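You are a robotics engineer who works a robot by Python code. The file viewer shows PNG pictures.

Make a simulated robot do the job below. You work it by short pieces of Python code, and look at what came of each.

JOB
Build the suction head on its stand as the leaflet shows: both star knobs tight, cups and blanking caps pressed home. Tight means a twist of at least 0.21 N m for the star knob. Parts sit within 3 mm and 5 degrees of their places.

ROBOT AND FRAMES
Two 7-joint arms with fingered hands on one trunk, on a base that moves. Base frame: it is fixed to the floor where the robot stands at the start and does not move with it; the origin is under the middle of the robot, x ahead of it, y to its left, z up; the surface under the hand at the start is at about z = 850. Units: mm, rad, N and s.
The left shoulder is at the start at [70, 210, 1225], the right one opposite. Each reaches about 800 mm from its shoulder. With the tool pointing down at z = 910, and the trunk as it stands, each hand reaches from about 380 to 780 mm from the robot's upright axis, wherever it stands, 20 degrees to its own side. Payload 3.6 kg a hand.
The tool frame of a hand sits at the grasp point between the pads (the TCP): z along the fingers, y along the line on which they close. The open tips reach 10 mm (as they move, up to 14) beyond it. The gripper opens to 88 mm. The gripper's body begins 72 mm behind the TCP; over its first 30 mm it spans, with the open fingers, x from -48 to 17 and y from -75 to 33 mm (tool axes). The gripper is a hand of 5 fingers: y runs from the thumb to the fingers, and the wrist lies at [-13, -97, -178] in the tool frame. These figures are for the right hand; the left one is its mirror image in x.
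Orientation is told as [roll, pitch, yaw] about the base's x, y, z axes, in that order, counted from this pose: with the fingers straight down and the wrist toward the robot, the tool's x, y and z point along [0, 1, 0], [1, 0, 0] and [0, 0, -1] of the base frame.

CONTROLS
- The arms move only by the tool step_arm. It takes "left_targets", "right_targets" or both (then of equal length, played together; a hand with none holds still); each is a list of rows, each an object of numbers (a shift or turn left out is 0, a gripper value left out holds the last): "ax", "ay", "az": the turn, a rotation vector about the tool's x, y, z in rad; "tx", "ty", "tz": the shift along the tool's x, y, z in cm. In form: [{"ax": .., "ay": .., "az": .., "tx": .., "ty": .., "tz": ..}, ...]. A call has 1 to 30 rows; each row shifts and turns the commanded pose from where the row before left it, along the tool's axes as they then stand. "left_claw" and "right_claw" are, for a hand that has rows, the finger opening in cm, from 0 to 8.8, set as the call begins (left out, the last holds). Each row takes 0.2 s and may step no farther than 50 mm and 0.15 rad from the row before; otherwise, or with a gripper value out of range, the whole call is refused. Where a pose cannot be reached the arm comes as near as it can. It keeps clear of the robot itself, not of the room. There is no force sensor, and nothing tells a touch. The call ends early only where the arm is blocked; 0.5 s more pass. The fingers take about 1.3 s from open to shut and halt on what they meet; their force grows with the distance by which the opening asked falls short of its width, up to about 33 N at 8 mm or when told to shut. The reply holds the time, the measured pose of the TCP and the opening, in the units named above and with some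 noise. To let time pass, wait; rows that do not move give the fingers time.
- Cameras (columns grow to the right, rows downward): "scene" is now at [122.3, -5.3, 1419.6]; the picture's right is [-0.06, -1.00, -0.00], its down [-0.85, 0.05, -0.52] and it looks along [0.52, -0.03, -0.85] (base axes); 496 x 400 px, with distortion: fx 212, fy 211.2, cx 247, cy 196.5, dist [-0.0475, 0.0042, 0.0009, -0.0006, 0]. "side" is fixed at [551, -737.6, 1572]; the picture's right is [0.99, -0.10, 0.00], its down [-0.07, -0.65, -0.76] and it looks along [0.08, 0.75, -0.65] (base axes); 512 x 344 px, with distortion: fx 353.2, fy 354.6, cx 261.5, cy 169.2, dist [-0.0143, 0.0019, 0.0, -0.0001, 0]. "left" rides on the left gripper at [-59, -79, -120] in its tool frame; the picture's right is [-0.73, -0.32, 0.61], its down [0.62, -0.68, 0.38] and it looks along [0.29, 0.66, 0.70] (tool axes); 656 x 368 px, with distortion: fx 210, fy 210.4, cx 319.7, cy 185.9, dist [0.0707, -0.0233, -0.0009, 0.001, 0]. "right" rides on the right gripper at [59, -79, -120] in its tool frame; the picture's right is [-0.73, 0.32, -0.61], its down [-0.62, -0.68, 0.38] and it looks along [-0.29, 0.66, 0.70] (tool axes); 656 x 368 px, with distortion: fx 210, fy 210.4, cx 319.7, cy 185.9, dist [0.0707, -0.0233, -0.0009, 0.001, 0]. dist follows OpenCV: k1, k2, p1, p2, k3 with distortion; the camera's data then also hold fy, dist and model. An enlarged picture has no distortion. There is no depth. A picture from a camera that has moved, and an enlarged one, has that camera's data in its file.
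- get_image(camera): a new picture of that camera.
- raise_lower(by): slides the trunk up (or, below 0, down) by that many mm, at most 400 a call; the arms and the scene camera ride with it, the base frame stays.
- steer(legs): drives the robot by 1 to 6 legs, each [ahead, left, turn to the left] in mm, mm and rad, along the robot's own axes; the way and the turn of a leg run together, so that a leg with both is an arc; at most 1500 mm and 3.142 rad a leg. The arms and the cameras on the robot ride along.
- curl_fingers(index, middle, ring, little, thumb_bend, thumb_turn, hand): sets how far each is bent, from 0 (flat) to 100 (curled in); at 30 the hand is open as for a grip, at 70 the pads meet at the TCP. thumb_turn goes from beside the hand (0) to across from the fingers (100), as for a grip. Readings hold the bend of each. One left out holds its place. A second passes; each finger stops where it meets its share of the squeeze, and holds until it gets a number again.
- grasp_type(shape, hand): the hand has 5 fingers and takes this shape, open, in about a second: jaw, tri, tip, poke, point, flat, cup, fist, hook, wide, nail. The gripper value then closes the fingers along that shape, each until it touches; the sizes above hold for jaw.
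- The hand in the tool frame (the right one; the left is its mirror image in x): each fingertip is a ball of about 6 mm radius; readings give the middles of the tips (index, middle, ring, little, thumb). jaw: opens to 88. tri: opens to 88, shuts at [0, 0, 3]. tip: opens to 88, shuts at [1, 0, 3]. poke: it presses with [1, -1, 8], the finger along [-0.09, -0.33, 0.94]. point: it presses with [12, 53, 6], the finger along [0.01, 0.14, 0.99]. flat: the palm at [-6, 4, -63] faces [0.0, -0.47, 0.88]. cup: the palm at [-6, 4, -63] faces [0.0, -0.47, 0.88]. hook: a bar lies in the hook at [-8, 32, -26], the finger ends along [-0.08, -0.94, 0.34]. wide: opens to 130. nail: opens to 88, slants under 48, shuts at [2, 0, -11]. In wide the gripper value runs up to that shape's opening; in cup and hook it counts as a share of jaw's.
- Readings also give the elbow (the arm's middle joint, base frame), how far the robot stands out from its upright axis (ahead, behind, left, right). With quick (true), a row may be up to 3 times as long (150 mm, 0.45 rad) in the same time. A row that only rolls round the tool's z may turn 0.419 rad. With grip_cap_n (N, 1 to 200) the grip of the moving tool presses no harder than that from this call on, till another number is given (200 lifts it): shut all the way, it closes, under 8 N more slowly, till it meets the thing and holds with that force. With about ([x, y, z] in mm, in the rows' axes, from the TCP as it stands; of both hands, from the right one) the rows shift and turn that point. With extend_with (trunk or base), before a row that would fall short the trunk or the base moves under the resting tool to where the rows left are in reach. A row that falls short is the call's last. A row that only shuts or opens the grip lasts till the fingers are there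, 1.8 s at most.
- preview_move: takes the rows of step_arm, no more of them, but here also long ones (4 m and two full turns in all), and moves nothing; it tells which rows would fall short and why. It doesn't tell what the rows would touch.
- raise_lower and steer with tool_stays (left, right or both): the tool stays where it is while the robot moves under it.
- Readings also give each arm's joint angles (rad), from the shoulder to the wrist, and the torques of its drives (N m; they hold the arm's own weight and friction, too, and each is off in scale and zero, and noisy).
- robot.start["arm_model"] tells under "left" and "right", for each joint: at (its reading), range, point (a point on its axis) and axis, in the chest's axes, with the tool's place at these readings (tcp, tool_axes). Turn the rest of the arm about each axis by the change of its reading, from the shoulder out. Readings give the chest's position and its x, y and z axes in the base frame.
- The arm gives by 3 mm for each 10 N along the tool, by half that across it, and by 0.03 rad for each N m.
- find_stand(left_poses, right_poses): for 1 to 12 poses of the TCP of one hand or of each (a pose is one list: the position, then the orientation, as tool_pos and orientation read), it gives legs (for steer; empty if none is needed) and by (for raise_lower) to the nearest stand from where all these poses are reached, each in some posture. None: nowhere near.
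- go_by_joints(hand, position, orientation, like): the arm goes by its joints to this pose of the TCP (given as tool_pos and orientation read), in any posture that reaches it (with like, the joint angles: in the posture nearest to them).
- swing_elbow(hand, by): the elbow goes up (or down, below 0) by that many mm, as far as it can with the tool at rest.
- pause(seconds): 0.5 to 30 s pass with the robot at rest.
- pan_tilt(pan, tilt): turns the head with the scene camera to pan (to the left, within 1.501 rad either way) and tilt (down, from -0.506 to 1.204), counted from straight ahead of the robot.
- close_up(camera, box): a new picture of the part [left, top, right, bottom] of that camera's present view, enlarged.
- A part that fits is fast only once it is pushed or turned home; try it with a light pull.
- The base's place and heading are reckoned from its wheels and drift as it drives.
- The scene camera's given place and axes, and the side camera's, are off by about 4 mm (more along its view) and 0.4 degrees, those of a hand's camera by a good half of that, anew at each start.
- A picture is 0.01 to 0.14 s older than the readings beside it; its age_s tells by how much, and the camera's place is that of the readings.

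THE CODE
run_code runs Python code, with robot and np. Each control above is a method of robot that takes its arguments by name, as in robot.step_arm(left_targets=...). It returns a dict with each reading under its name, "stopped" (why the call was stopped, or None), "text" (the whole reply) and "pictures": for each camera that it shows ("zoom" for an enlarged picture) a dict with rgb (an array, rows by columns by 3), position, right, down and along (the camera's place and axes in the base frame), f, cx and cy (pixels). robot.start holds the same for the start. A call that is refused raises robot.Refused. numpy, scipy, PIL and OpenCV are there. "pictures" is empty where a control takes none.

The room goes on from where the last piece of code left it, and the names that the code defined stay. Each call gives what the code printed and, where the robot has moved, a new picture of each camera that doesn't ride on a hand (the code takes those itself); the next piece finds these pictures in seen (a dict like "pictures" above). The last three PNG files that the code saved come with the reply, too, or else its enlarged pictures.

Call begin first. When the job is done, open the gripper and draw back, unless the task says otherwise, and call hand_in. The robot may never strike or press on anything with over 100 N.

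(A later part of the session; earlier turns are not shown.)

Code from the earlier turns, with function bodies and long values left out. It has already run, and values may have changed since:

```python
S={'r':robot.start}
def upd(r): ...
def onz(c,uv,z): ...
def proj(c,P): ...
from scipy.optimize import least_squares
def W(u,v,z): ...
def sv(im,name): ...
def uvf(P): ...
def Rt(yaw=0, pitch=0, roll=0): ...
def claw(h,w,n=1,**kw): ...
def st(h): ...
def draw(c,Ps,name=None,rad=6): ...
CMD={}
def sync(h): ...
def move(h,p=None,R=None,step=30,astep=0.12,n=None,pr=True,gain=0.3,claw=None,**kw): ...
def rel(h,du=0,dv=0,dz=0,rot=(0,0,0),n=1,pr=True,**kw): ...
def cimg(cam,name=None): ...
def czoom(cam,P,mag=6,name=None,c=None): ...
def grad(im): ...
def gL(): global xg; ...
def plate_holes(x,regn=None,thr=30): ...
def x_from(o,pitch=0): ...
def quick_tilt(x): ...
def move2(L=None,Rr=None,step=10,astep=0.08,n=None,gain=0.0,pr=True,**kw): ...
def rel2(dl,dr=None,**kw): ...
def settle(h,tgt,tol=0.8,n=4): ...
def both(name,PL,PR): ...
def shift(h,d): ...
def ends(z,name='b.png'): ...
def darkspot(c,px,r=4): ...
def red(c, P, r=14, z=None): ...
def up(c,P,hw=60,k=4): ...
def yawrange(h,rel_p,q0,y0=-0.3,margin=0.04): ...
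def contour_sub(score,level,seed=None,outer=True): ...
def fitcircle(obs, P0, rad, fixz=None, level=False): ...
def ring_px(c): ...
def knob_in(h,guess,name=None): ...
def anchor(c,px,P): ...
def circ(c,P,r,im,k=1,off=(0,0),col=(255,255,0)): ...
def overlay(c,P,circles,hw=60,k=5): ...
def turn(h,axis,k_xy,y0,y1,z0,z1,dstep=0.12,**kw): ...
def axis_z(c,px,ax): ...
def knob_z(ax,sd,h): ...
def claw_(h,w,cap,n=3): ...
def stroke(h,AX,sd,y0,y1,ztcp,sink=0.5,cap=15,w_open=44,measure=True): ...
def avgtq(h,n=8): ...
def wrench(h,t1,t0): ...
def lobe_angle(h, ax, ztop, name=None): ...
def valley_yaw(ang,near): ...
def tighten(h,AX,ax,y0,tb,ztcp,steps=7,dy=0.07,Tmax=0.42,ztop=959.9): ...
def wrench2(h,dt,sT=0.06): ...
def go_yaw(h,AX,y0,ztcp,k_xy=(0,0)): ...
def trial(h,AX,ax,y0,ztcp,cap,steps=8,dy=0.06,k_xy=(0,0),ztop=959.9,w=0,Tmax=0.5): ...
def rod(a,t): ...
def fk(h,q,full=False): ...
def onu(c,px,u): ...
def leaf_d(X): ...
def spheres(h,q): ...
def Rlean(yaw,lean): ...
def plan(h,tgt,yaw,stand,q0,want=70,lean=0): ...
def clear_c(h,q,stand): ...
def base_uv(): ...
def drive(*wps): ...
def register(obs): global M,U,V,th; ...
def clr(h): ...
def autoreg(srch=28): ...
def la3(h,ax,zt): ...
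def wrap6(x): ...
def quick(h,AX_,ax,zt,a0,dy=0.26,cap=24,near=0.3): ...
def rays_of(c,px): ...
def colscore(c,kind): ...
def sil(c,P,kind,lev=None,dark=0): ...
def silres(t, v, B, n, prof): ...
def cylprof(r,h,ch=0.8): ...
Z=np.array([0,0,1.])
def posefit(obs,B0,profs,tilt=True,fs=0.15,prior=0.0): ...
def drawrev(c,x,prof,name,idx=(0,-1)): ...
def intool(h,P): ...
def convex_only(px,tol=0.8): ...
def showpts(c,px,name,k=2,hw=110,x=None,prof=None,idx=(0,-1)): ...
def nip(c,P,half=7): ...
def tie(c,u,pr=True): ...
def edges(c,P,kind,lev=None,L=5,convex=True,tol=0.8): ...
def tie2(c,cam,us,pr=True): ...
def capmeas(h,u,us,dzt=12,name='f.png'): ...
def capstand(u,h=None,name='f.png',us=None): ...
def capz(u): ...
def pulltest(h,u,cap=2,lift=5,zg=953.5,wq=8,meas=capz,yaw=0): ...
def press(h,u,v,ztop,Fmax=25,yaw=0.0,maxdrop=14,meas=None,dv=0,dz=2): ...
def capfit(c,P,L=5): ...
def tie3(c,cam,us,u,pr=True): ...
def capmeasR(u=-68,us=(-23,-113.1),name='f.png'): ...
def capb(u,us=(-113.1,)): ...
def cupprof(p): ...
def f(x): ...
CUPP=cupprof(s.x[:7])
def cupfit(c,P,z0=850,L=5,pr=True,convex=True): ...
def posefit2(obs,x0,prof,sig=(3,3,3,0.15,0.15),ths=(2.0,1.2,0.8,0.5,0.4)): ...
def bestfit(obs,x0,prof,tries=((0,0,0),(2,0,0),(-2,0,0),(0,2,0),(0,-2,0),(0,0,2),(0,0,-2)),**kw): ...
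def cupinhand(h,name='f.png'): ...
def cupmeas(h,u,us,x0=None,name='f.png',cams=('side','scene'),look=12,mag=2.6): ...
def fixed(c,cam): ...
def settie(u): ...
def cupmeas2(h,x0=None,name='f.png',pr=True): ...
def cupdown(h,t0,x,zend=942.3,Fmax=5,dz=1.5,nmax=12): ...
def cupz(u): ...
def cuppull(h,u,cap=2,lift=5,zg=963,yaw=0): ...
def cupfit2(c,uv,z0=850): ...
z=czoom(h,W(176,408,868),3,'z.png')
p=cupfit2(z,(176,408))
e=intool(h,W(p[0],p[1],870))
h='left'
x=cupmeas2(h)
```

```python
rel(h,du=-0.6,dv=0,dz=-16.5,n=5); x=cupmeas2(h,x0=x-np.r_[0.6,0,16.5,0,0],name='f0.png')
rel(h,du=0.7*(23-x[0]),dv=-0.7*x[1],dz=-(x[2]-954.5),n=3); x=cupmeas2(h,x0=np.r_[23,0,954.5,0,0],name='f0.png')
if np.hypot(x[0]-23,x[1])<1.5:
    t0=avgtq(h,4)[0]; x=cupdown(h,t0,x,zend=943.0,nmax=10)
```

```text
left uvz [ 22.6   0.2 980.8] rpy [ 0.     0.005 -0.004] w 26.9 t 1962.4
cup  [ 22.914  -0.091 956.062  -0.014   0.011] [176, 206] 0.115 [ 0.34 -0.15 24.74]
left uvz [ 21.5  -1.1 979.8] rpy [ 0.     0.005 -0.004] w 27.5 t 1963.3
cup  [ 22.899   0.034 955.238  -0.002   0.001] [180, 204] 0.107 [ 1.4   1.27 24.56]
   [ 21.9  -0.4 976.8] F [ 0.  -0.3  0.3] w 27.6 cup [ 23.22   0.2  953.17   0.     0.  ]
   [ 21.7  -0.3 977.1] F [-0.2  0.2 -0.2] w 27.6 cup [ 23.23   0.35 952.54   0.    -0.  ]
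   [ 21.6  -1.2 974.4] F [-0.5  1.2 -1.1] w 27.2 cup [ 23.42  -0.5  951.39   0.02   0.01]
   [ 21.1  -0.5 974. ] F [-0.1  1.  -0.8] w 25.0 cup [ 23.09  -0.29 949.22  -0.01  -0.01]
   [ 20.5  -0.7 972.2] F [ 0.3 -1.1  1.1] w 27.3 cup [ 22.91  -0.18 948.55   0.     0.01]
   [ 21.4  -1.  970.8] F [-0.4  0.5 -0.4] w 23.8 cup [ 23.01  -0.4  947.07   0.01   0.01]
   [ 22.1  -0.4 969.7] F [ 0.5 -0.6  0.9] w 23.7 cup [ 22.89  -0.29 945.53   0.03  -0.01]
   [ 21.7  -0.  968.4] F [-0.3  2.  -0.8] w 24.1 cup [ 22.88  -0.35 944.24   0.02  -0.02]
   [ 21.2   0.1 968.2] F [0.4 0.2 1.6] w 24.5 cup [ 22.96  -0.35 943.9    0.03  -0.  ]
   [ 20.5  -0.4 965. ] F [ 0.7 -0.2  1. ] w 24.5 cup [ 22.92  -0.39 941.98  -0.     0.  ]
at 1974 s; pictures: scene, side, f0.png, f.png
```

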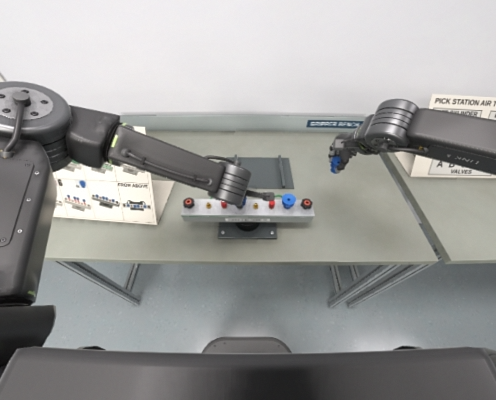

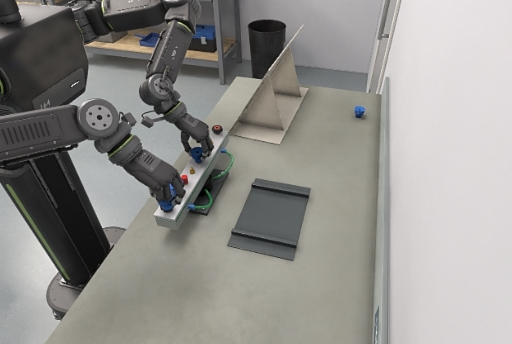

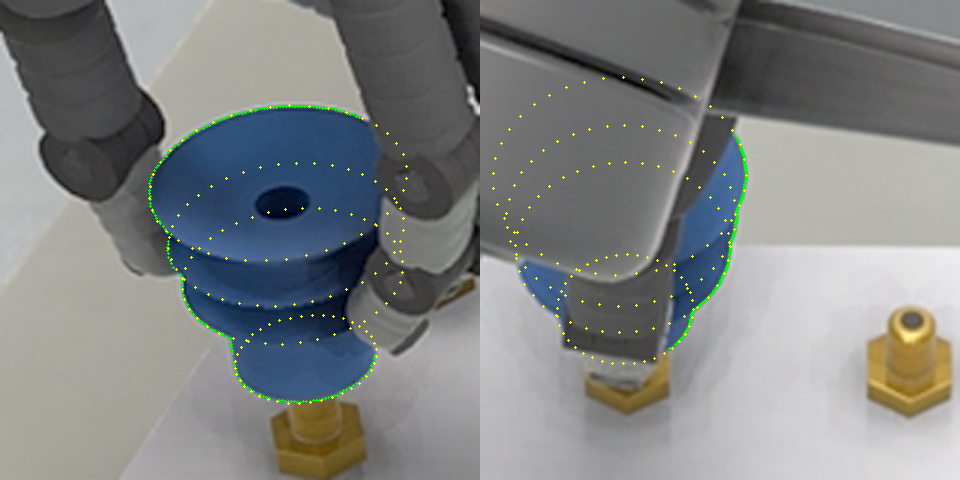

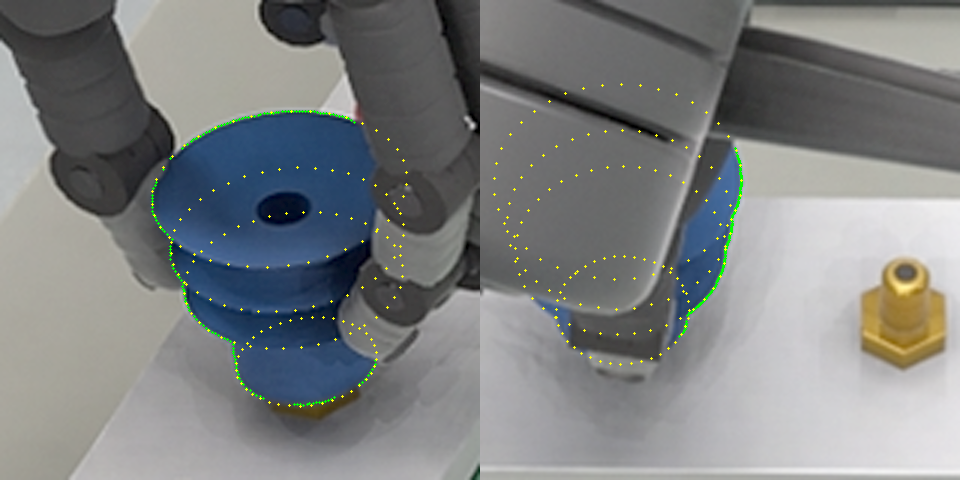

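```python
claw(h,54,n=6,grip_cap_n=8); sync(h); rel(h,dz=25,n=4); rel(h,dz=35,n=2); print(cupz(23))
upd(robot.grasp_type(shape='poke',hand=h)); upd(robot.pause(seconds=1.0))
F=press(h,23,0,977,Fmax=24,meas=cupz,maxdrop=16)
z=czoom('side',W(23,0,965),6,'s.png')
rel(h,dz=16,n=4); rel(h,dz=30,n=2); sync(h)
upd(robot.grasp_type(shape='tri',hand=h)); claw_(h,54,8,n=5)
cuppull(h,23); st('right')
```

```text
left w 53.6 [[-7.1, 33.2, 3.4], [6.4, 33.2, 2.2], [21.3, -5.4, -47.2], [30.9, -6.9, -52.5], [0.0, -34.0, 1.5]] [45.0, 45.0, 95.0, 97.0, 46.0, 99.0]
left uvz [ 23.   -1.4 990.6] rpy [-0.     0.003 -0.004] w 53.6 t 1977.8
left uvz [  21.4   -0.9 1025. ] rpy [ 0.     0.005 -0.004] w 53.6 t 1978.7
[ 23.05  -0.29 942.2   -0.     0.  ]
left uvz [ 23.1  -1.8 991.5] rpy [-0.001 -0.004  0.005] w 0.3 t 1985.1
  cmd -2.0 tcp [ 24.8  -0.5 987.5] tip [ 23.1   0.6 984.4] F [ 0.3 -1.2  1.4] [ 23.04  -0.2  942.29  -0.    -0.  ]
  cmd -4.0 tcp [ 24.5  -0.9 985.7] tip [ 22.8   0.2 982.6] F [0.1 0.9 1.2] [ 23.01  -0.21 942.14  -0.01  -0.  ]
  cmd -6.0 tcp [ 24.7  -0.8 985.5] tip [ 22.2  -0.3 982.4] F [-0.3  3.4  4.2] [ 22.97  -0.03 942.3   -0.    -0.  ]
  cmd -8.0 tcp [ 23.6  -0.2 985.4] tip [ 22.3   0.2 982.2] F [-0.4  4.8  5.3] [ 23.04  -0.06 942.25  -0.    -0.  ]
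  cmd -10.0 tcp [ 23.6  -0.  985.2] tip [ 21.8  -1.1 982.2] F [-0.8  8.8  9.2] [ 23.02  -0.05 942.28  -0.     0.  ]
  cmd -12.0 tcp [ 23.7   0.3 984.9] tip [ 21.9  -0.8 981.9] F [-0.7  8.2 13.8] [ 23.04  -0.04 942.28  -0.     0.  ]
  cmd -14.0 tcp [ 23.8  -0.1 986.4] tip [ 22.   -1.2 983.4] F [-1.1 11.2 14.6] [ 22.97   0.06 942.36  -0.    -0.  ]
  cmd -16.0 tcp [ 23.9  -0.5 986.3] tip [ 22.1  -1.5 983.3] F [ 0.   9.3 20.3] [ 23.04  -0.06 942.26  -0.     0.  ]
  cmd -18.0 tcp [ 24.   -0.3 986.1] tip [ 22.2  -1.3 983.1] F [-0.8 13.1 21.4] [ 23.03   0.02 942.3   -0.    -0.  ]
  cmd -20.0 tcp [ 23.8  -0.7 986.2] tip [ 22.   -1.7 983.2] F [-0.2 13.1 25.7] [ 23.06  -0.09 942.22  -0.     0.  ]
left uvz [ 23.2  -1.5 987.2] rpy [-0.002 -0.007  0.006] w 0.3 t 1997.5
left uvz [  25.8    0.1 1015.4] rpy [ 0.    -0.005  0.006] w 0.3 t 1998.4
left uvz [ 22.7  -1.1 963.9] rpy [0.004 0.001 0.004] w 56.5 t 2003.6
before [ 22.95  -0.06 942.3   -0.     0.  ]
gripped 29.1 [ 22.92  -0.04 942.28  -0.    -0.  ] [[-7.4, 21.6, 3.9], [6.5, 20.8, 3.1], [0.8, -21.2, 3.3]]
   [ 22.9  -1.1 963.5] [ 0.4 -0.8 -1.4] 28.8 [ 23.11  -0.12 942.17  -0.    -0.  ]
   [ 23.   -1.3 964. ] [ 0.  -0.3 -3.2] 28.7 [ 22.95  -0.04 942.3   -0.    -0.  ]
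   [ 20.6  -1.6 966.4] [-0.5 -1.6 -2.5] 28.5 [ 22.94   0.01 942.33  -0.    -0.  ]
   [ 21.5  -2.1 967.4] [-0.5 -0.3 -3.3] 28.5 [ 22.89   0.04 942.39  -0.    -0.  ]
   [ 21.4  -1.6 968.8] [-1.   0.6 -3.5] 28.7 [ 23.    -0.07 942.28  -0.    -0.  ]
after [ 22.99  -0.12 942.28  -0.     0.  ]
right uvz [-233.2   50.1 1058.7] rpy [0.001 0.003 0.002] w 24.5 t 2015.6
at 2016 s; pictures: scene, side, s.png, f.png
```

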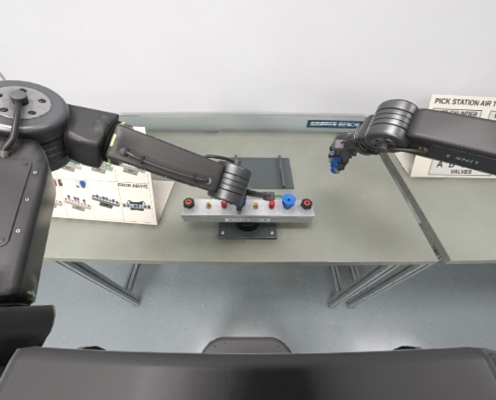

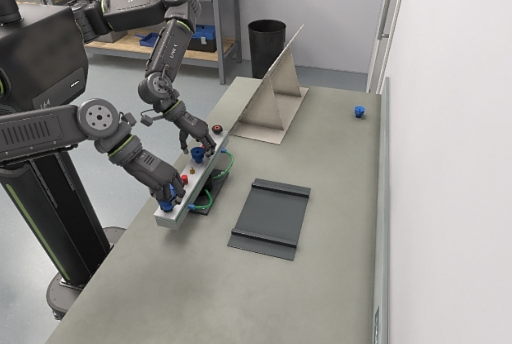

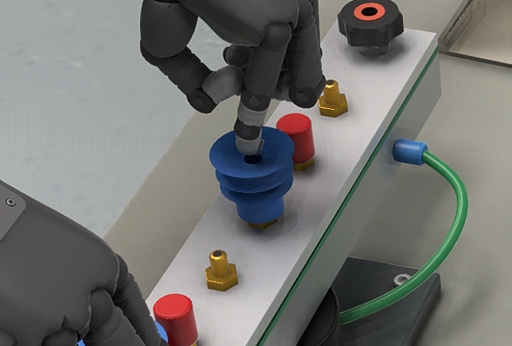

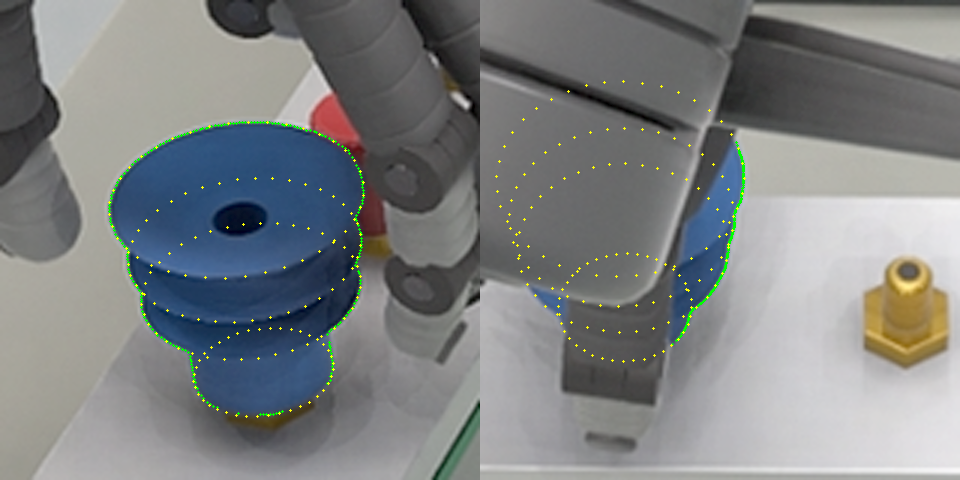

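```python
sync(h); rel(h,dz=50,n=4); move(h,W(180,60,1090),Rt(0))
h='right'; sync(h); x=cupinhand(h,'f0.png'); print(S['r'][h+'_fingertips'])
settie(-23)
move(h,W(-22,-1,1030),Rt(0),pr=False); move(h,W(-22,-1,999),Rt(0),n=4,pr=False); settle(h,[-22,-1,999],tol=1.0)
x=cupmeas2(h)
```

```text
left uvz [  21.9   -2.3 1021.1] rpy [0.005 0.    0.002] w 56.7 t 2016.9
left uvz [ 180.2   59.  1088.4] rpy [ 0.001 -0.001 -0.   ] w 56.7 t 2019.6
[-235.899   51.674 1035.317   -0.047   -0.006] 134 257 0.078 [-5.25  0.65 23.98]
[[6.7, 17.8, 3.2], [-6.7, 19.1, 3.3], [-20.5, -6.4, -47.5], [-29.4, -6.7, -53.3], [0.3, -18.7, 3.1]]
side [ 1.1 -1.6  0. ] 108
scene [-0.7  0.2  0. ] 130
right uvz [-22.3  -1.7 999.9] rpy [-0.004 -0.005  0.001] w 24.5 t 2024.2
cup  [-23.956   0.116 975.321  -0.065  -0.012] [99, 134] 0.083 [-1.59  1.7  24.59]
at 2024 s; pictures: scene, side, f0.png, f.png
```

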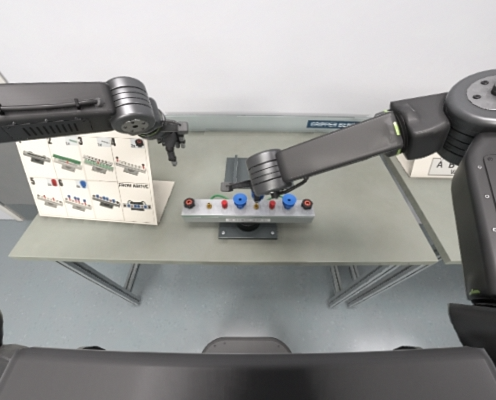

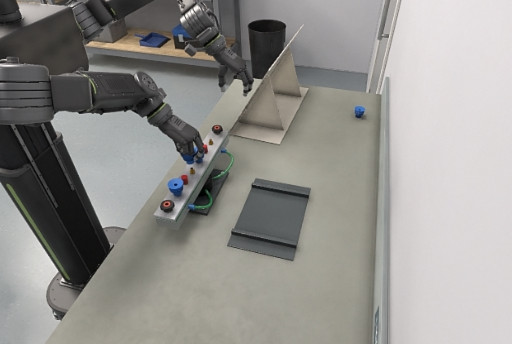

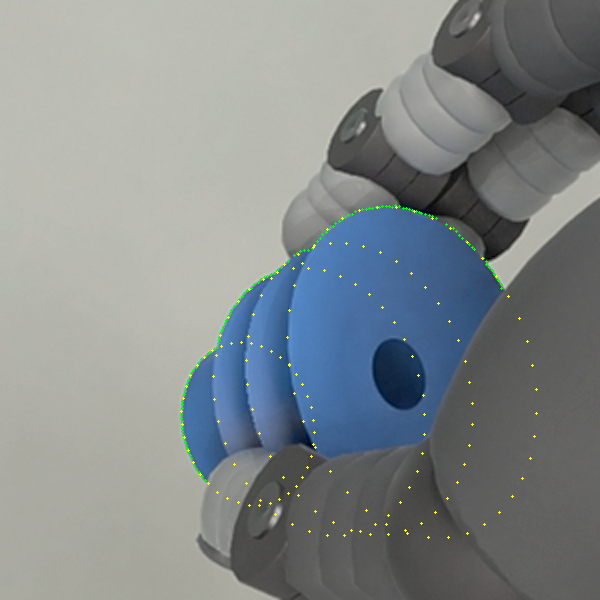

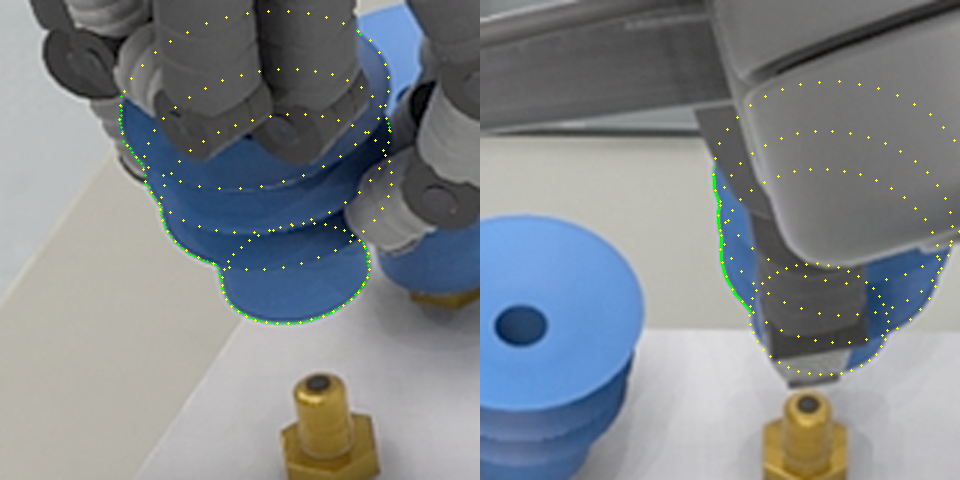

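```python
rel(h,du=2.0,dv=0,dz=-17,rot=(-0.045,0,0),n=5); x=cupmeas2(h,x0=np.r_[-23,0,958,-0.02,0],name='f0.png')
rel(h,du=0.7*(-23-x[0]),dv=-0.7*x[1],dz=-(x[2]-955),n=3); x=cupmeas2(h,x0=np.r_[-23,0,955,-0.02,0],name='f0.png')
if np.hypot(x[0]+23,x[1])<1.5:
    t0=avgtq(h,4)[0]; x=cupdown(h,t0,x,zend=943.0,nmax=10)
```

```text
right uvz [-18.8  -0.4 982.4] rpy [-0.042 -0.001  0.003] w 24.5 t 2025.5
cup  [-22.334   0.24  958.823  -0.033  -0.004] [100, 116] 0.109 [-2.52  0.63 23.7 ]
right uvz [-19.3   0.5 977.9] rpy [-0.042 -0.003  0.003] w 24.5 t 2026.3
cup  [-22.268   0.509 954.433  -0.037   0.003] [93, 101] 0.123 [-1.98 -0.1  23.57]
   [-19.5  -0.2 976.3] F [-0.3 -0.3  0.5] w 24.5 cup [-23.52   0.82 952.67  -0.03  -0.  ]
   [-19.8  -1.  974.3] F [ 0.3  0.6 -0.9] w 24.5 cup [-22.87  -0.28 950.47  -0.04  -0.  ]
   [-19.8  -0.8 974.8] F [-0.3 -0.9  1.1] w 24.5 cup [-23.21  -0.14 949.59  -0.04  -0.  ]
   [-20.   -1.4 971.4] F [-0.2 -0.5  0.5] w 24.5 cup [-22.81  -0.   947.38  -0.08  -0.01]
   [-21.6  -0.5 970.3] F [-0.  -0.6  0.4] w 24.5 cup [-22.61   0.02 945.47  -0.07  -0.  ]
   [-19.6  -0.4 969.5] F [-0.4 -1.3  1.8] w 24.5 cup [-22.64   0.18 944.44  -0.07  -0.01]
   [-20.9  -0.3 968.1] F [-0.1 -0.7  1. ] w 24.5 cup [-22.46  -0.12 943.18  -0.09  -0.01]
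   [-20.8  -1.9 967.7] F [ 0.2 -0.4  0.9] w 24.5 cup [-22.63   0.08 942.56  -0.07   0.  ]
at 2034 s; pictures: scene, side, f0.png, f.png
```

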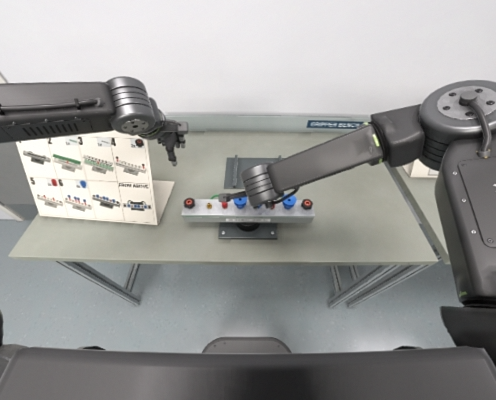

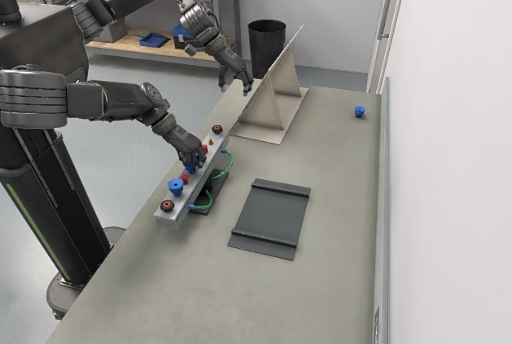

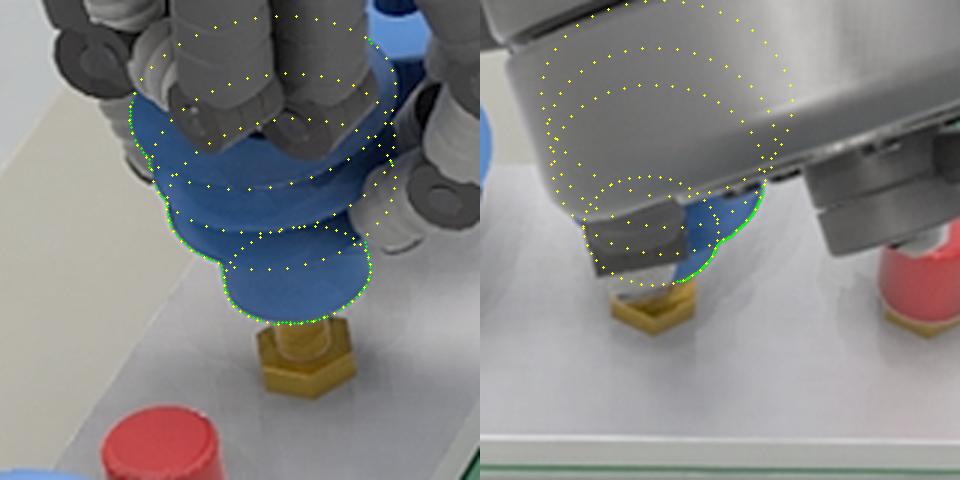

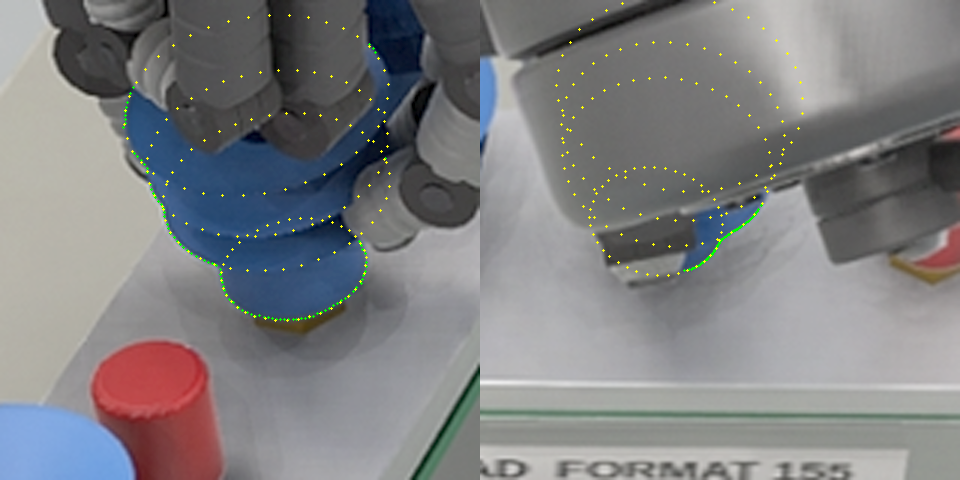

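```python
claw(h,54,n=6,grip_cap_n=8); sync(h); rel(h,dz=25,n=4); rel(h,dz=35,n=2); x=cupmeas2(h,x0=np.r_[-23,0,942.2,0,0],name='f0.png')
if np.hypot(x[3],x[4])<0.04 and x[2]<943:
    upd(robot.grasp_type(shape='poke',hand=h)); upd(robot.pause(seconds=1.0))
    F=press(h,-23,0,977,Fmax=24,meas=cupz,maxdrop=16)
    z=czoom('side',W(-23,0,965),6,'s.png')
    rel(h,dz=16,n=4); rel(h,dz=30,n=2); sync(h)
    upd(robot.grasp_type(shape='tri',hand=h)); claw_(h,54,8,n=5)
    cuppull(h,-23)
```

```text
right w 52.8 [[6.9, 32.9, 3.2], [-7.1, 33.4, 3.0], [-21.2, -6.1, -45.5], [-29.8, -6.4, -52.0], [0.6, -32.6, 1.9]] [46.0, 45.0, 95.0, 96.0, 47.0, 99.0]
right uvz [-20.9   0.  991.6] rpy [-0.05  -0.002  0.002] w 52.8 t 2037.9
right uvz [ -21.3    0.2 1025.6] rpy [-0.05  -0.004  0.002] w 52.9 t 2038.9
cup  [-22.924   0.209 942.199  -0.004  -0.003] [117, 201] 0.1 [ 2.54 -0.28 83.38]
right uvz [-24.9   2.6 990. ] rpy [0.005 0.002 0.001] w 0.0 t 2045.6
  cmd -2.0 tcp [-24.8   0.1 986.9] tip [-23.    0.6 985.2] F [-0.4 -1.   1.7] [-22.92   0.1  942.08  -0.     0.  ]
  cmd -4.0 tcp [-25.1   0.9 985.9] tip [-23.2  -0.4 983.7] F [ 0.3 -0.8  6.9] [-22.94   0.04 942.35  -0.     0.  ]
  cmd -6.0 tcp [-24.7   1.2 984.9] tip [-22.8  -0.1 982.7] F [0.7 1.5 8.4] [-23.08   0.14 942.47  -0.    -0.  ]
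  cmd -8.0 tcp [-24.7   1.4 985.3] tip [-22.7   0.1 983.1] F [-0.8 -0.7 16.5] [-23.05   0.04 942.27  -0.     0.  ]
  cmd -10.0 tcp [-24.7   1.6 985. ] tip [-22.8   0.3 982.8] F [-0.8 -1.2 18. ] [-23.12   0.18 942.35  -0.    -0.  ]
  cmd -12.0 tcp [-24.7   1.3 984.9] tip [-22.8   0.  982.7] F [-1.  -0.2 23.1] [-22.96   0.1  942.26  -0.    -0.  ]
  cmd -14.0 tcp [-24.1   1.8 986. ] tip [-22.1   0.5 983.8] F [-1.6  0.1 27.5] [-22.95   0.08 942.42  -0.    -0.  ]
right uvz [-25.2   1.2 990.1] rpy [ 0.004  0.002 -0.   ] w 0.0 t 2055.0
right uvz [ -25.5    1.8 1018.8] rpy [ 0.004  0.002 -0.   ] w 0.0 t 2056.0
right uvz [-22.9  -1.6 962.8] rpy [ 0.003 -0.004  0.001] w 54.9 t 2061.2
before [-22.9   -0.06 942.48  -0.     0.  ]
gripped 29.4 [-22.87   0.01 942.54  -0.01  -0.01] [[8.2, 20.4, 3.6], [-6.2, 20.7, 3.6], [0.4, -21.4, 2.3]]
   [-22.   -0.7 964.4] [-0.3  0.3 -2.8] 28.6 [-22.91   0.05 942.59  -0.01  -0.01]
   [-24.1  -0.6 965.6] [ 0.   0.4 -3. ] 28.9 [-22.85   0.   942.53  -0.01  -0.01]
   [-22.1  -1.5 967.2] [-0.9 -1.2 -1.4] 28.9 [-22.96   0.   942.58  -0.01  -0.01]
   [-21.1  -2.6 967.8] [-0.5 -0.1 -2.6] 28.9 [-22.96  -0.02 942.58  -0.01  -0.  ]
   [-23.1  -0.2 969.3] [ 0.7  0.3 -4.3] 29.1 [-22.89  -0.07 942.54  -0.01  -0.  ]
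after [-22.92  -0.03 942.48  -0.01   0.  ]
at 2073 s; pictures: scene, side, f0.png, s.png, f.png
```

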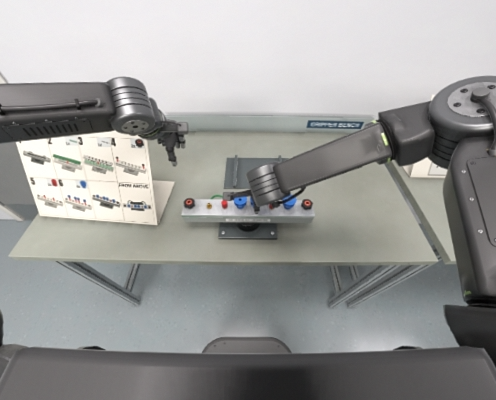

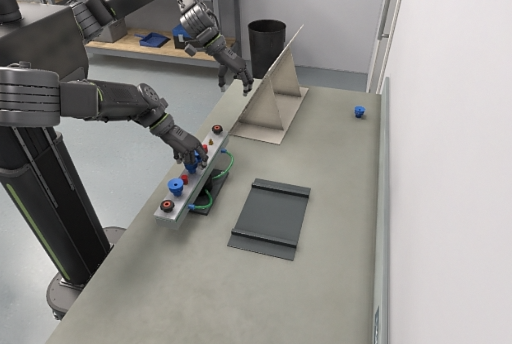

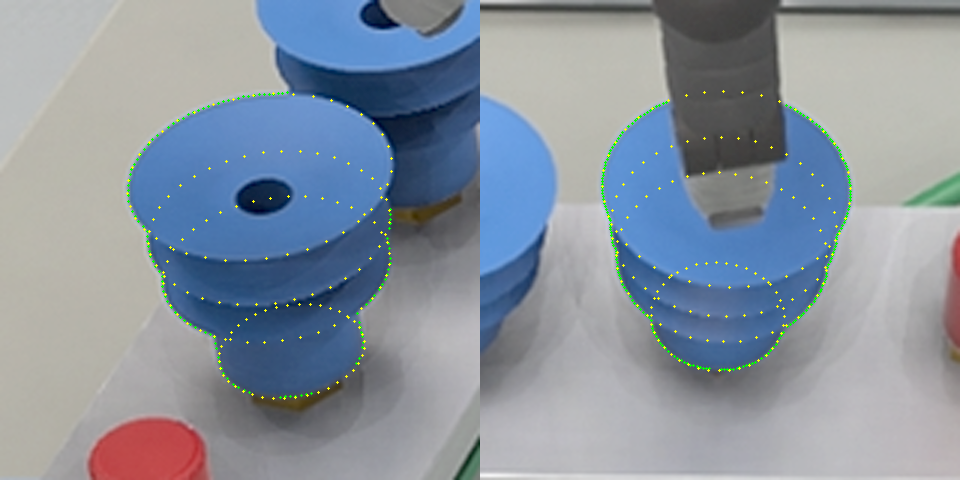

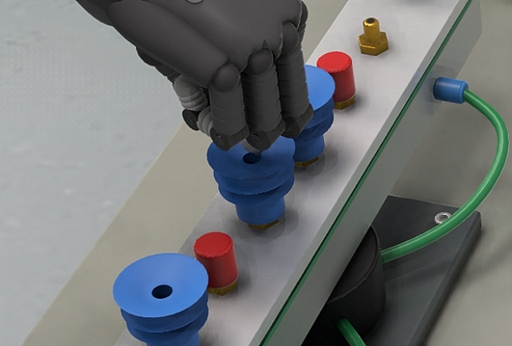

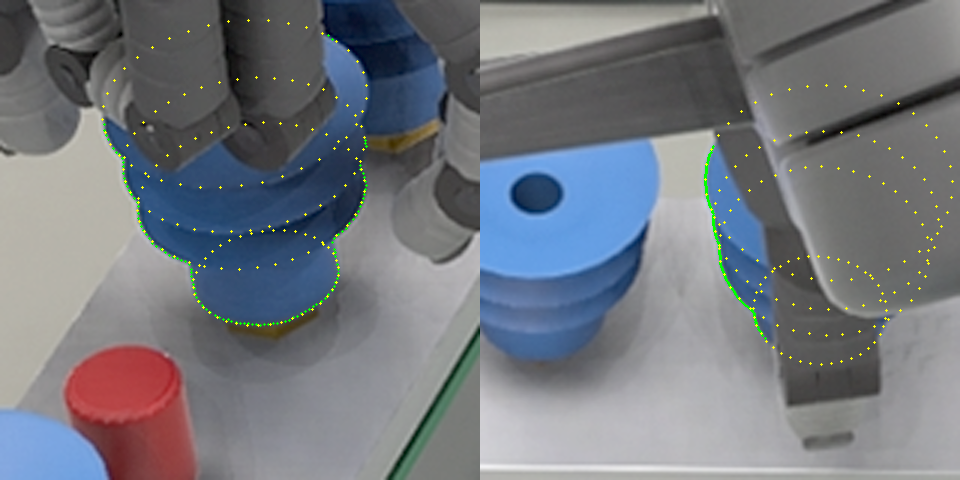

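```python
sync(h); rel(h,dz=50,n=4); move(h,W(-150,20,1100),Rt(-0.05),pr=False); move(h,W(-230,20,1250),Rt(-0.1))
sync('left'); move('left',W(180,30,1300),Rt(0)); clr('left')
q0=np.array([1.42,0.47,-2.02,0.78,1.28,-0.64,0.97])
for stand in [(1040,-120,1225,-1.2),(1040,-60,1225,-1.2),(1040,0,1225,-1.3),(1040,50,1225,-1.4),(1060,100,1225,-1.5)]:
    for yaw in (-0.9,-1.1,-1.3):
        q,e,d,i=plan('left',(525,424,874),yaw,stand,q0,want=0); print(stand,yaw,q.round(2),round(e,1),round(d),i)
```

```text
right uvz [ -21.2   -0.5 1021.7] rpy [ 0.003 -0.004  0.001] w 55.6 t 2074.1
right uvz [-230.3   16.6 1250.6] rpy [-0.004  0.002 -0.098] w 55.6 t 2078.3
left uvz [ 180.3   30.4 1300.2] rpy [-0.    -0.001  0.002] w 56.4 t 2080.4
  clearance 204 18 elbow [ 395. -273. 1420.] [2.557, 0.731, -2.061, 1.728, 1.789, -1.281, 0.901]
(1040, -120, 1225, -1.2) -0.9 [ 1.46  0.62 -2.04  1.02  1.13 -0.65  1.11] 0.0 44 17
(1040, -120, 1225, -1.2) -1.1 [ 1.45  0.65 -2.02  1.    1.29 -0.54  0.78] 0.0 42 17
(1040, -120, 1225, -1.2) -1.3 [ 1.45  0.66 -2.03  0.95  1.62 -0.45  0.3 ] 0.0 40 17
(1040, -60, 1225, -1.2) -0.9 [ 1.57  0.57 -2.2   1.22  1.02 -0.7   1.43] 0.0 44 17
(1040, -60, 1225, -1.2) -1.1 [ 1.54  0.63 -2.15  1.22  1.06 -0.58  1.16] 0.0 42 17
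(1040, -60, 1225, -1.2) -1.3 [ 1.49  0.67 -2.06  1.19  1.22 -0.5   0.77] 0.0 40 17
(1040, 0, 1225, -1.3) -0.9 [ 1.64  0.66 -2.27  1.47  0.87 -0.82  1.71] 0.0 0 5
(1040, 0, 1225, -1.3) -1.1 [ 1.67  0.69 -2.32  1.48  0.86 -0.66  1.55] 0.1 -6 5
(1040, 0, 1225, -1.3) -1.3 [ 1.69  0.71 -2.36  1.47  0.91 -0.49  1.34] 0.1 -11 5
(1040, 50, 1225, -1.4) -0.9 [ 1.77  0.66 -2.47  1.65  0.83 -0.86  1.97] 0.1 -29 5
(1040, 50, 1225, -1.4) -1.1 [ 1.77  0.72 -2.47  1.66  0.75 -0.74  1.82] 0.1 -42 5
(1040, 50, 1225, -1.4) -1.3 [ 1.77  0.77 -2.47  1.65  0.72 -0.59  1.64] 0.1 -52 5
(1060, 100, 1225, -1.5) -0.9 [ 1.77  0.67 -2.47  1.7   0.83 -0.95  2.07] 0.1 -55 5
(1060, 100, 1225, -1.5) -1.1 [ 1.78  0.74 -2.47  1.72  0.74 -0.83  1.92] 0.2 -70 5
(1060, 100, 1225, -1.5) -1.3 [ 1.78  0.79 -2.47  1.72  0.68 -0.69  1.75] 0.2 -82 5
at 2080 s; pictures: scene, side
```

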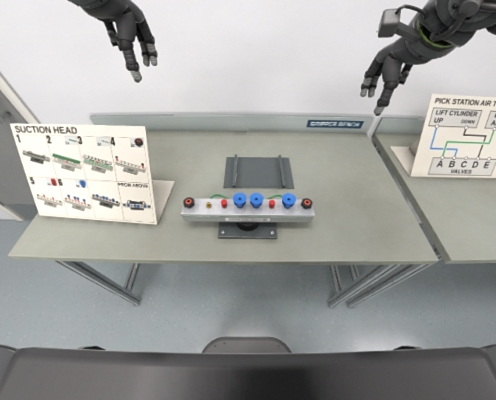

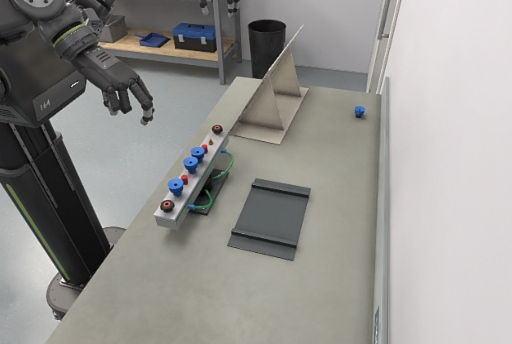

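```python
move('right',W(-230,-28,1250),Rt(-0.1)); move('left',W(180,-8,1300),Rt(0))
drive((25,-520,0),(1030,-520,0),(1030,-520,-0.6),(1040,-120,-1.2))
upd(robot.pan_tilt(pan=0.2,tilt=0.85)); st('left'); st('right'); clr('left'); clr('right')
c=cimg('scene','c.png')
```

```text
right uvz [-231.   -27.7 1250.2] rpy [-0.001 -0.001 -0.101] w 55.6 t 2081.3
left uvz [ 181.3   -8.1 1299.6] rpy [ 0.    -0.003  0.002] w 56.4 t 2082.3
base [1036.613 -110.142   -1.209] chest z 1223.8
left uvz [ 651.4  225.5 1299.4] rpy [ 0.004 -0.004 -1.213] w 56.4 t 2097.1
right uvz [ 528.6 -166.2 1249.1] rpy [-0.001  0.001 -1.314] w 55.6 t 2097.1
  clearance 70 5 elbow [ 999.  343. 1419.] [2.618, 0.799, -2.04, 1.871, 1.784, -1.326, 0.976]
  clearance 313 18 elbow [ 717. -474. 1384.] [2.651, 0.995, -2.131, 2.079, -1.489, 1.351, -2.049]
at 2097 s; pictures: scene, side, c.png
```

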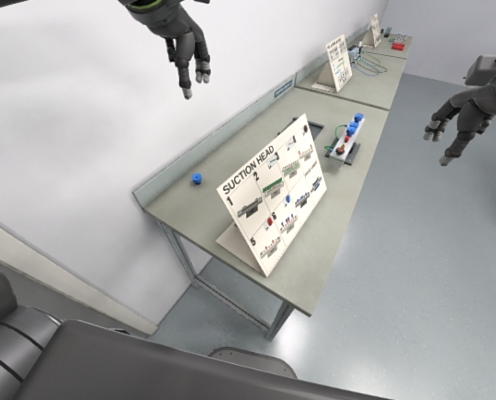

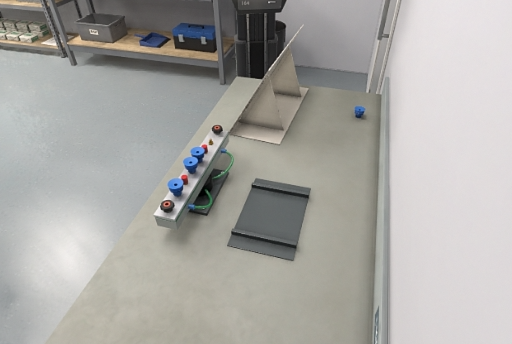

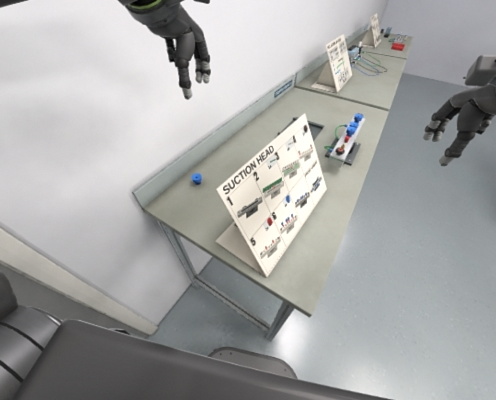

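```python
h='left'
c=cimg('scene'); z1=czoom('scene',W(525,424,868),6,c=c); z2=czoom('scene',W(168.1,0,960),6,c=c)
px=edges(z1,W(525,424,868),'b',0.2,L=4,convex=False); o=rays_of(z1,px)
s=least_squares(lambda x: silres(*o,W(x[0],x[1],850),Z,CUPP),[525,424],loss='soft_l1',f_scale=0.3); print(s.x,np.median(np.abs(s.fun)))
pk,rad=red(z2,W(168.1,0,960),r=25); print(uvf(onz(z2,pk,960)),rad)
sv(np.hstack([z1['rgb'],draw(z2,[onz(z2,pk,960)],'t.png',3) if False else z2['rgb']]),'f.png'); print(pk)
```

```text
[530.507 426.06 ] 0.05757579191018493
[176.607   0.513 960.   ] 8.545190921832091
[238.369 206.699]
at 2097 s; pictures: f.png
```

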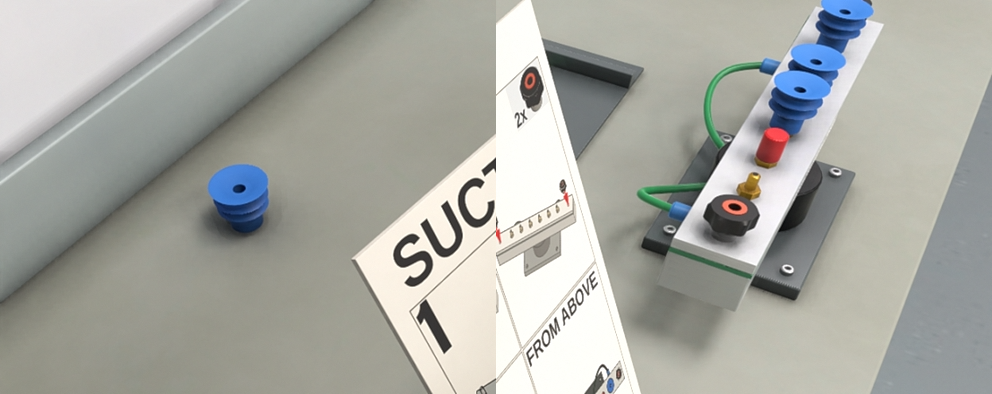

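```python
register([(z1,proj(z1,W(s.x[0],s.x[1],850)),(525,424,850)),(z2,pk,(168.1,0,960))]); CMD.clear()
sync(h); claw_(h,54,8); YD=-1.0
for P_ in ((570,320,1230),(535,380,1120),(527,415,1010),(525,422,950)):
    ok=move(h,W(*P_),Rt(YD)); clr(h)
    if not ok: break
for cam in ('side',h): p=cupfit2(czoom(cam,W(525,424,868),6 if cam=='side' else 3),(525,424))
c=cimg(h,'l.png')
```

```text
shift [2.4 8. ] 0.0059 res [ 0.4  0.1 -0.4 -0.1]
left uvz [ 570.4  321.6 1231.1] rpy [ 0.003 -0.003 -0.997] w 56.4 t 2099.4
  clearance 67 5 elbow [ 945.  346. 1392.] [2.398, 0.752, -2.168, 1.616, 1.606, -1.192, 0.997]
left uvz [ 534.6  381.4 1118.1] rpy [ 0.002  0.003 -0.997] w 56.4 t 2100.9
  clearance 48 5 elbow [ 915.  367. 1332.] [2.112, 0.78, -2.173, 1.48, 1.445, -0.986, 0.955]
left uvz [ 526.2  416.  1009.8] rpy [ 0.002  0.003 -0.997] w 56.4 t 2102.2
  clearance 39 5 elbow [ 895.  374. 1274.] [1.84, 0.794, -2.138, 1.361, 1.293, -0.805, 0.972]
left uvz [526.2 422.8 949.3] rpy [ 0.002  0.003 -0.997] w 56.4 t 2103.4
  clearance 42 17 elbow [ 884.  371. 1240.] [1.7, 0.761, -2.133, 1.276, 1.22, -0.703, 1.016]
cup [525.01 424.18] 279 307 0.095
cup [524.93 422.39] 280 282 0.132
at 2103 s; pictures: scene, side, l.png
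```

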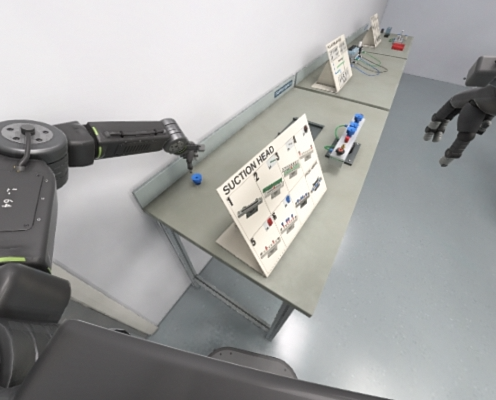

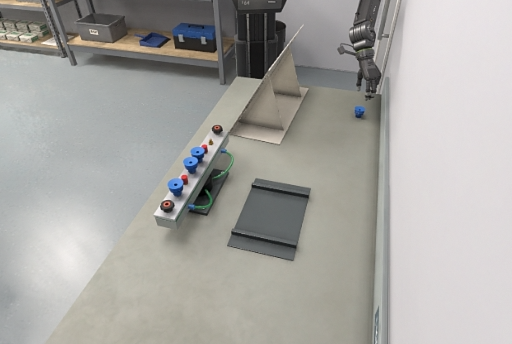

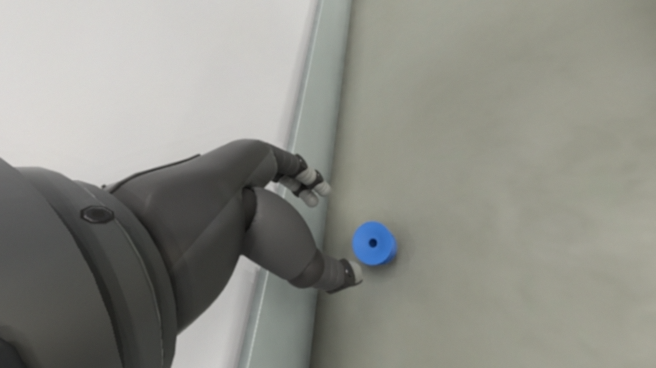

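```python
move(h,W(524.8,421,905),Rt(YD)); clr(h)
p=cupfit2(czoom(h,W(525,422,868),3),(525,422)); print(intool(h,W(p[0],p[1],870)))
tg=uvf(W(p[0],p[1],874.3)-Rt(YD)@np.array([1.4,0.9,0])); print(tg)
move(h,W(*tg),Rt(YD),n=6); settle(h,tg,tol=1.0,n=3); clr(h)
z=czoom(h,W(525,422,868),3,'z.png'); p=cupfit2(z,p); e=intool(h,W(p[0],p[1],870)); print(e)
z=czoom('side',W(525,424,890),6,'s.png')
```

```text
left uvz [524.2 420.4 902.2] rpy [-0.003 -0.002 -1.008] w 56.4 t 2104.3
  clearance 45 17 elbow [ 874.  364. 1213.] [1.59, 0.726, -2.121, 1.211, 1.15, -0.623, 1.068]
cup [524.6  423.41] 237 265 0.161
[ 2.87  1.2  32.19]
[524.597 421.748 874.3  ]
left uvz [525.7 421.9 874.4] rpy [ 0.004  0.    -0.998] w 56.4 t 2106.0
left uvz [525.4 421.2 875. ] rpy [ 0.004  0.    -0.998] w 56.4 t 2107.2
  clearance 44 17 elbow [ 870.  357. 1199.] [1.52, 0.695, -2.112, 1.148, 1.114, -0.59, 1.094]
cup [524.52 422.71] 207 278 0.124
[0.79 1.55 5.  ]
at 2107 s; pictures: scene, side, z.png, s.png
```

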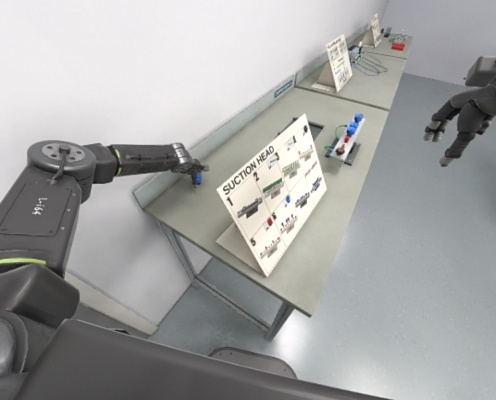

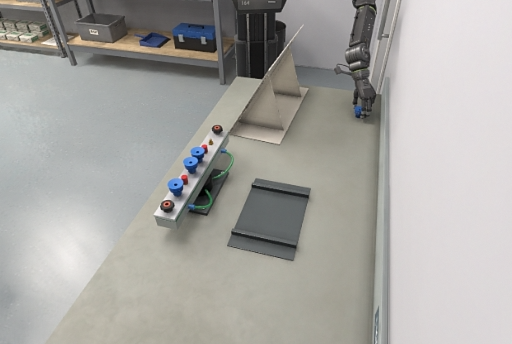

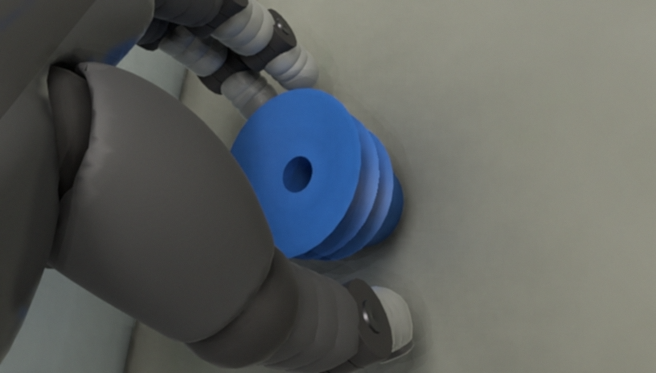

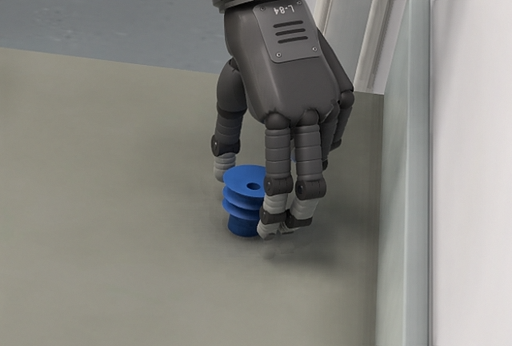

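```python
claw(h,40,n=4,grip_cap_n=6); claw(h,23.5,n=7,grip_cap_n=8)
rel(h,dz=8,n=2); x=cupinhand(h,'f0.png')
for i in range(3):
    upd(robot.pause(seconds=12)); x=cupinhand(h); print(S['r'][h+'_width'],np.array(S['r'][h+'_fingertips'])[[0,1,4]].tolist())
```

```text
left w 40.7 [[-6.6, 26.0, 2.7], [6.0, 25.7, 3.2], [21.4, -6.1, -46.7], [30.5, -7.0, -50.6], [0.3, -26.4, 1.7]] [52.0, 52.0, 95.0, 96.0, 51.0, 100.0]
left w 27.5 [[-7.5, 21.0, 3.9], [7.6, 20.0, 3.1], [21.8, -3.9, -54.8], [30.8, -5.0, -58.2], [0.2, -21.2, 2.7]] [57.0, 58.0, 100.0, 100.0, 58.0, 100.0]
left uvz [524.1 422.5 882.3] rpy [ 0.004  0.    -0.998] w 28.2 t 2112.2
[523.175 420.987 858.092  -0.013  -0.014] 162 282 0.081 [-1.85 -0.05 24.2 ]
[523.175 421.568 857.624   0.001  -0.014] 162 279 0.08 [-1.47  0.25 24.57]
25.8 [[-7.5, 21.0, 3.9], [8.4, 20.7, 2.9], [0.0, -21.1, 3.1]]
[523.458 421.328 858.033  -0.013  -0.028] 162 281 0.078 [-1.51 -0.12 24.16]
27.8 [[-6.7, 20.4, 2.3], [6.6, 20.2, 3.0], [0.0, -21.1, 3.1]]
[522.854 420.466 858.013   0.01   -0.009] 162 280 0.083 [-2.56 -0.08 24.18]
27.8 [[-8.2, 19.9, 3.0], [6.9, 20.0, 2.2], [-0.9, -21.1, 2.6]]
at 2148 s; pictures: scene, side, f0.png, f.png
```

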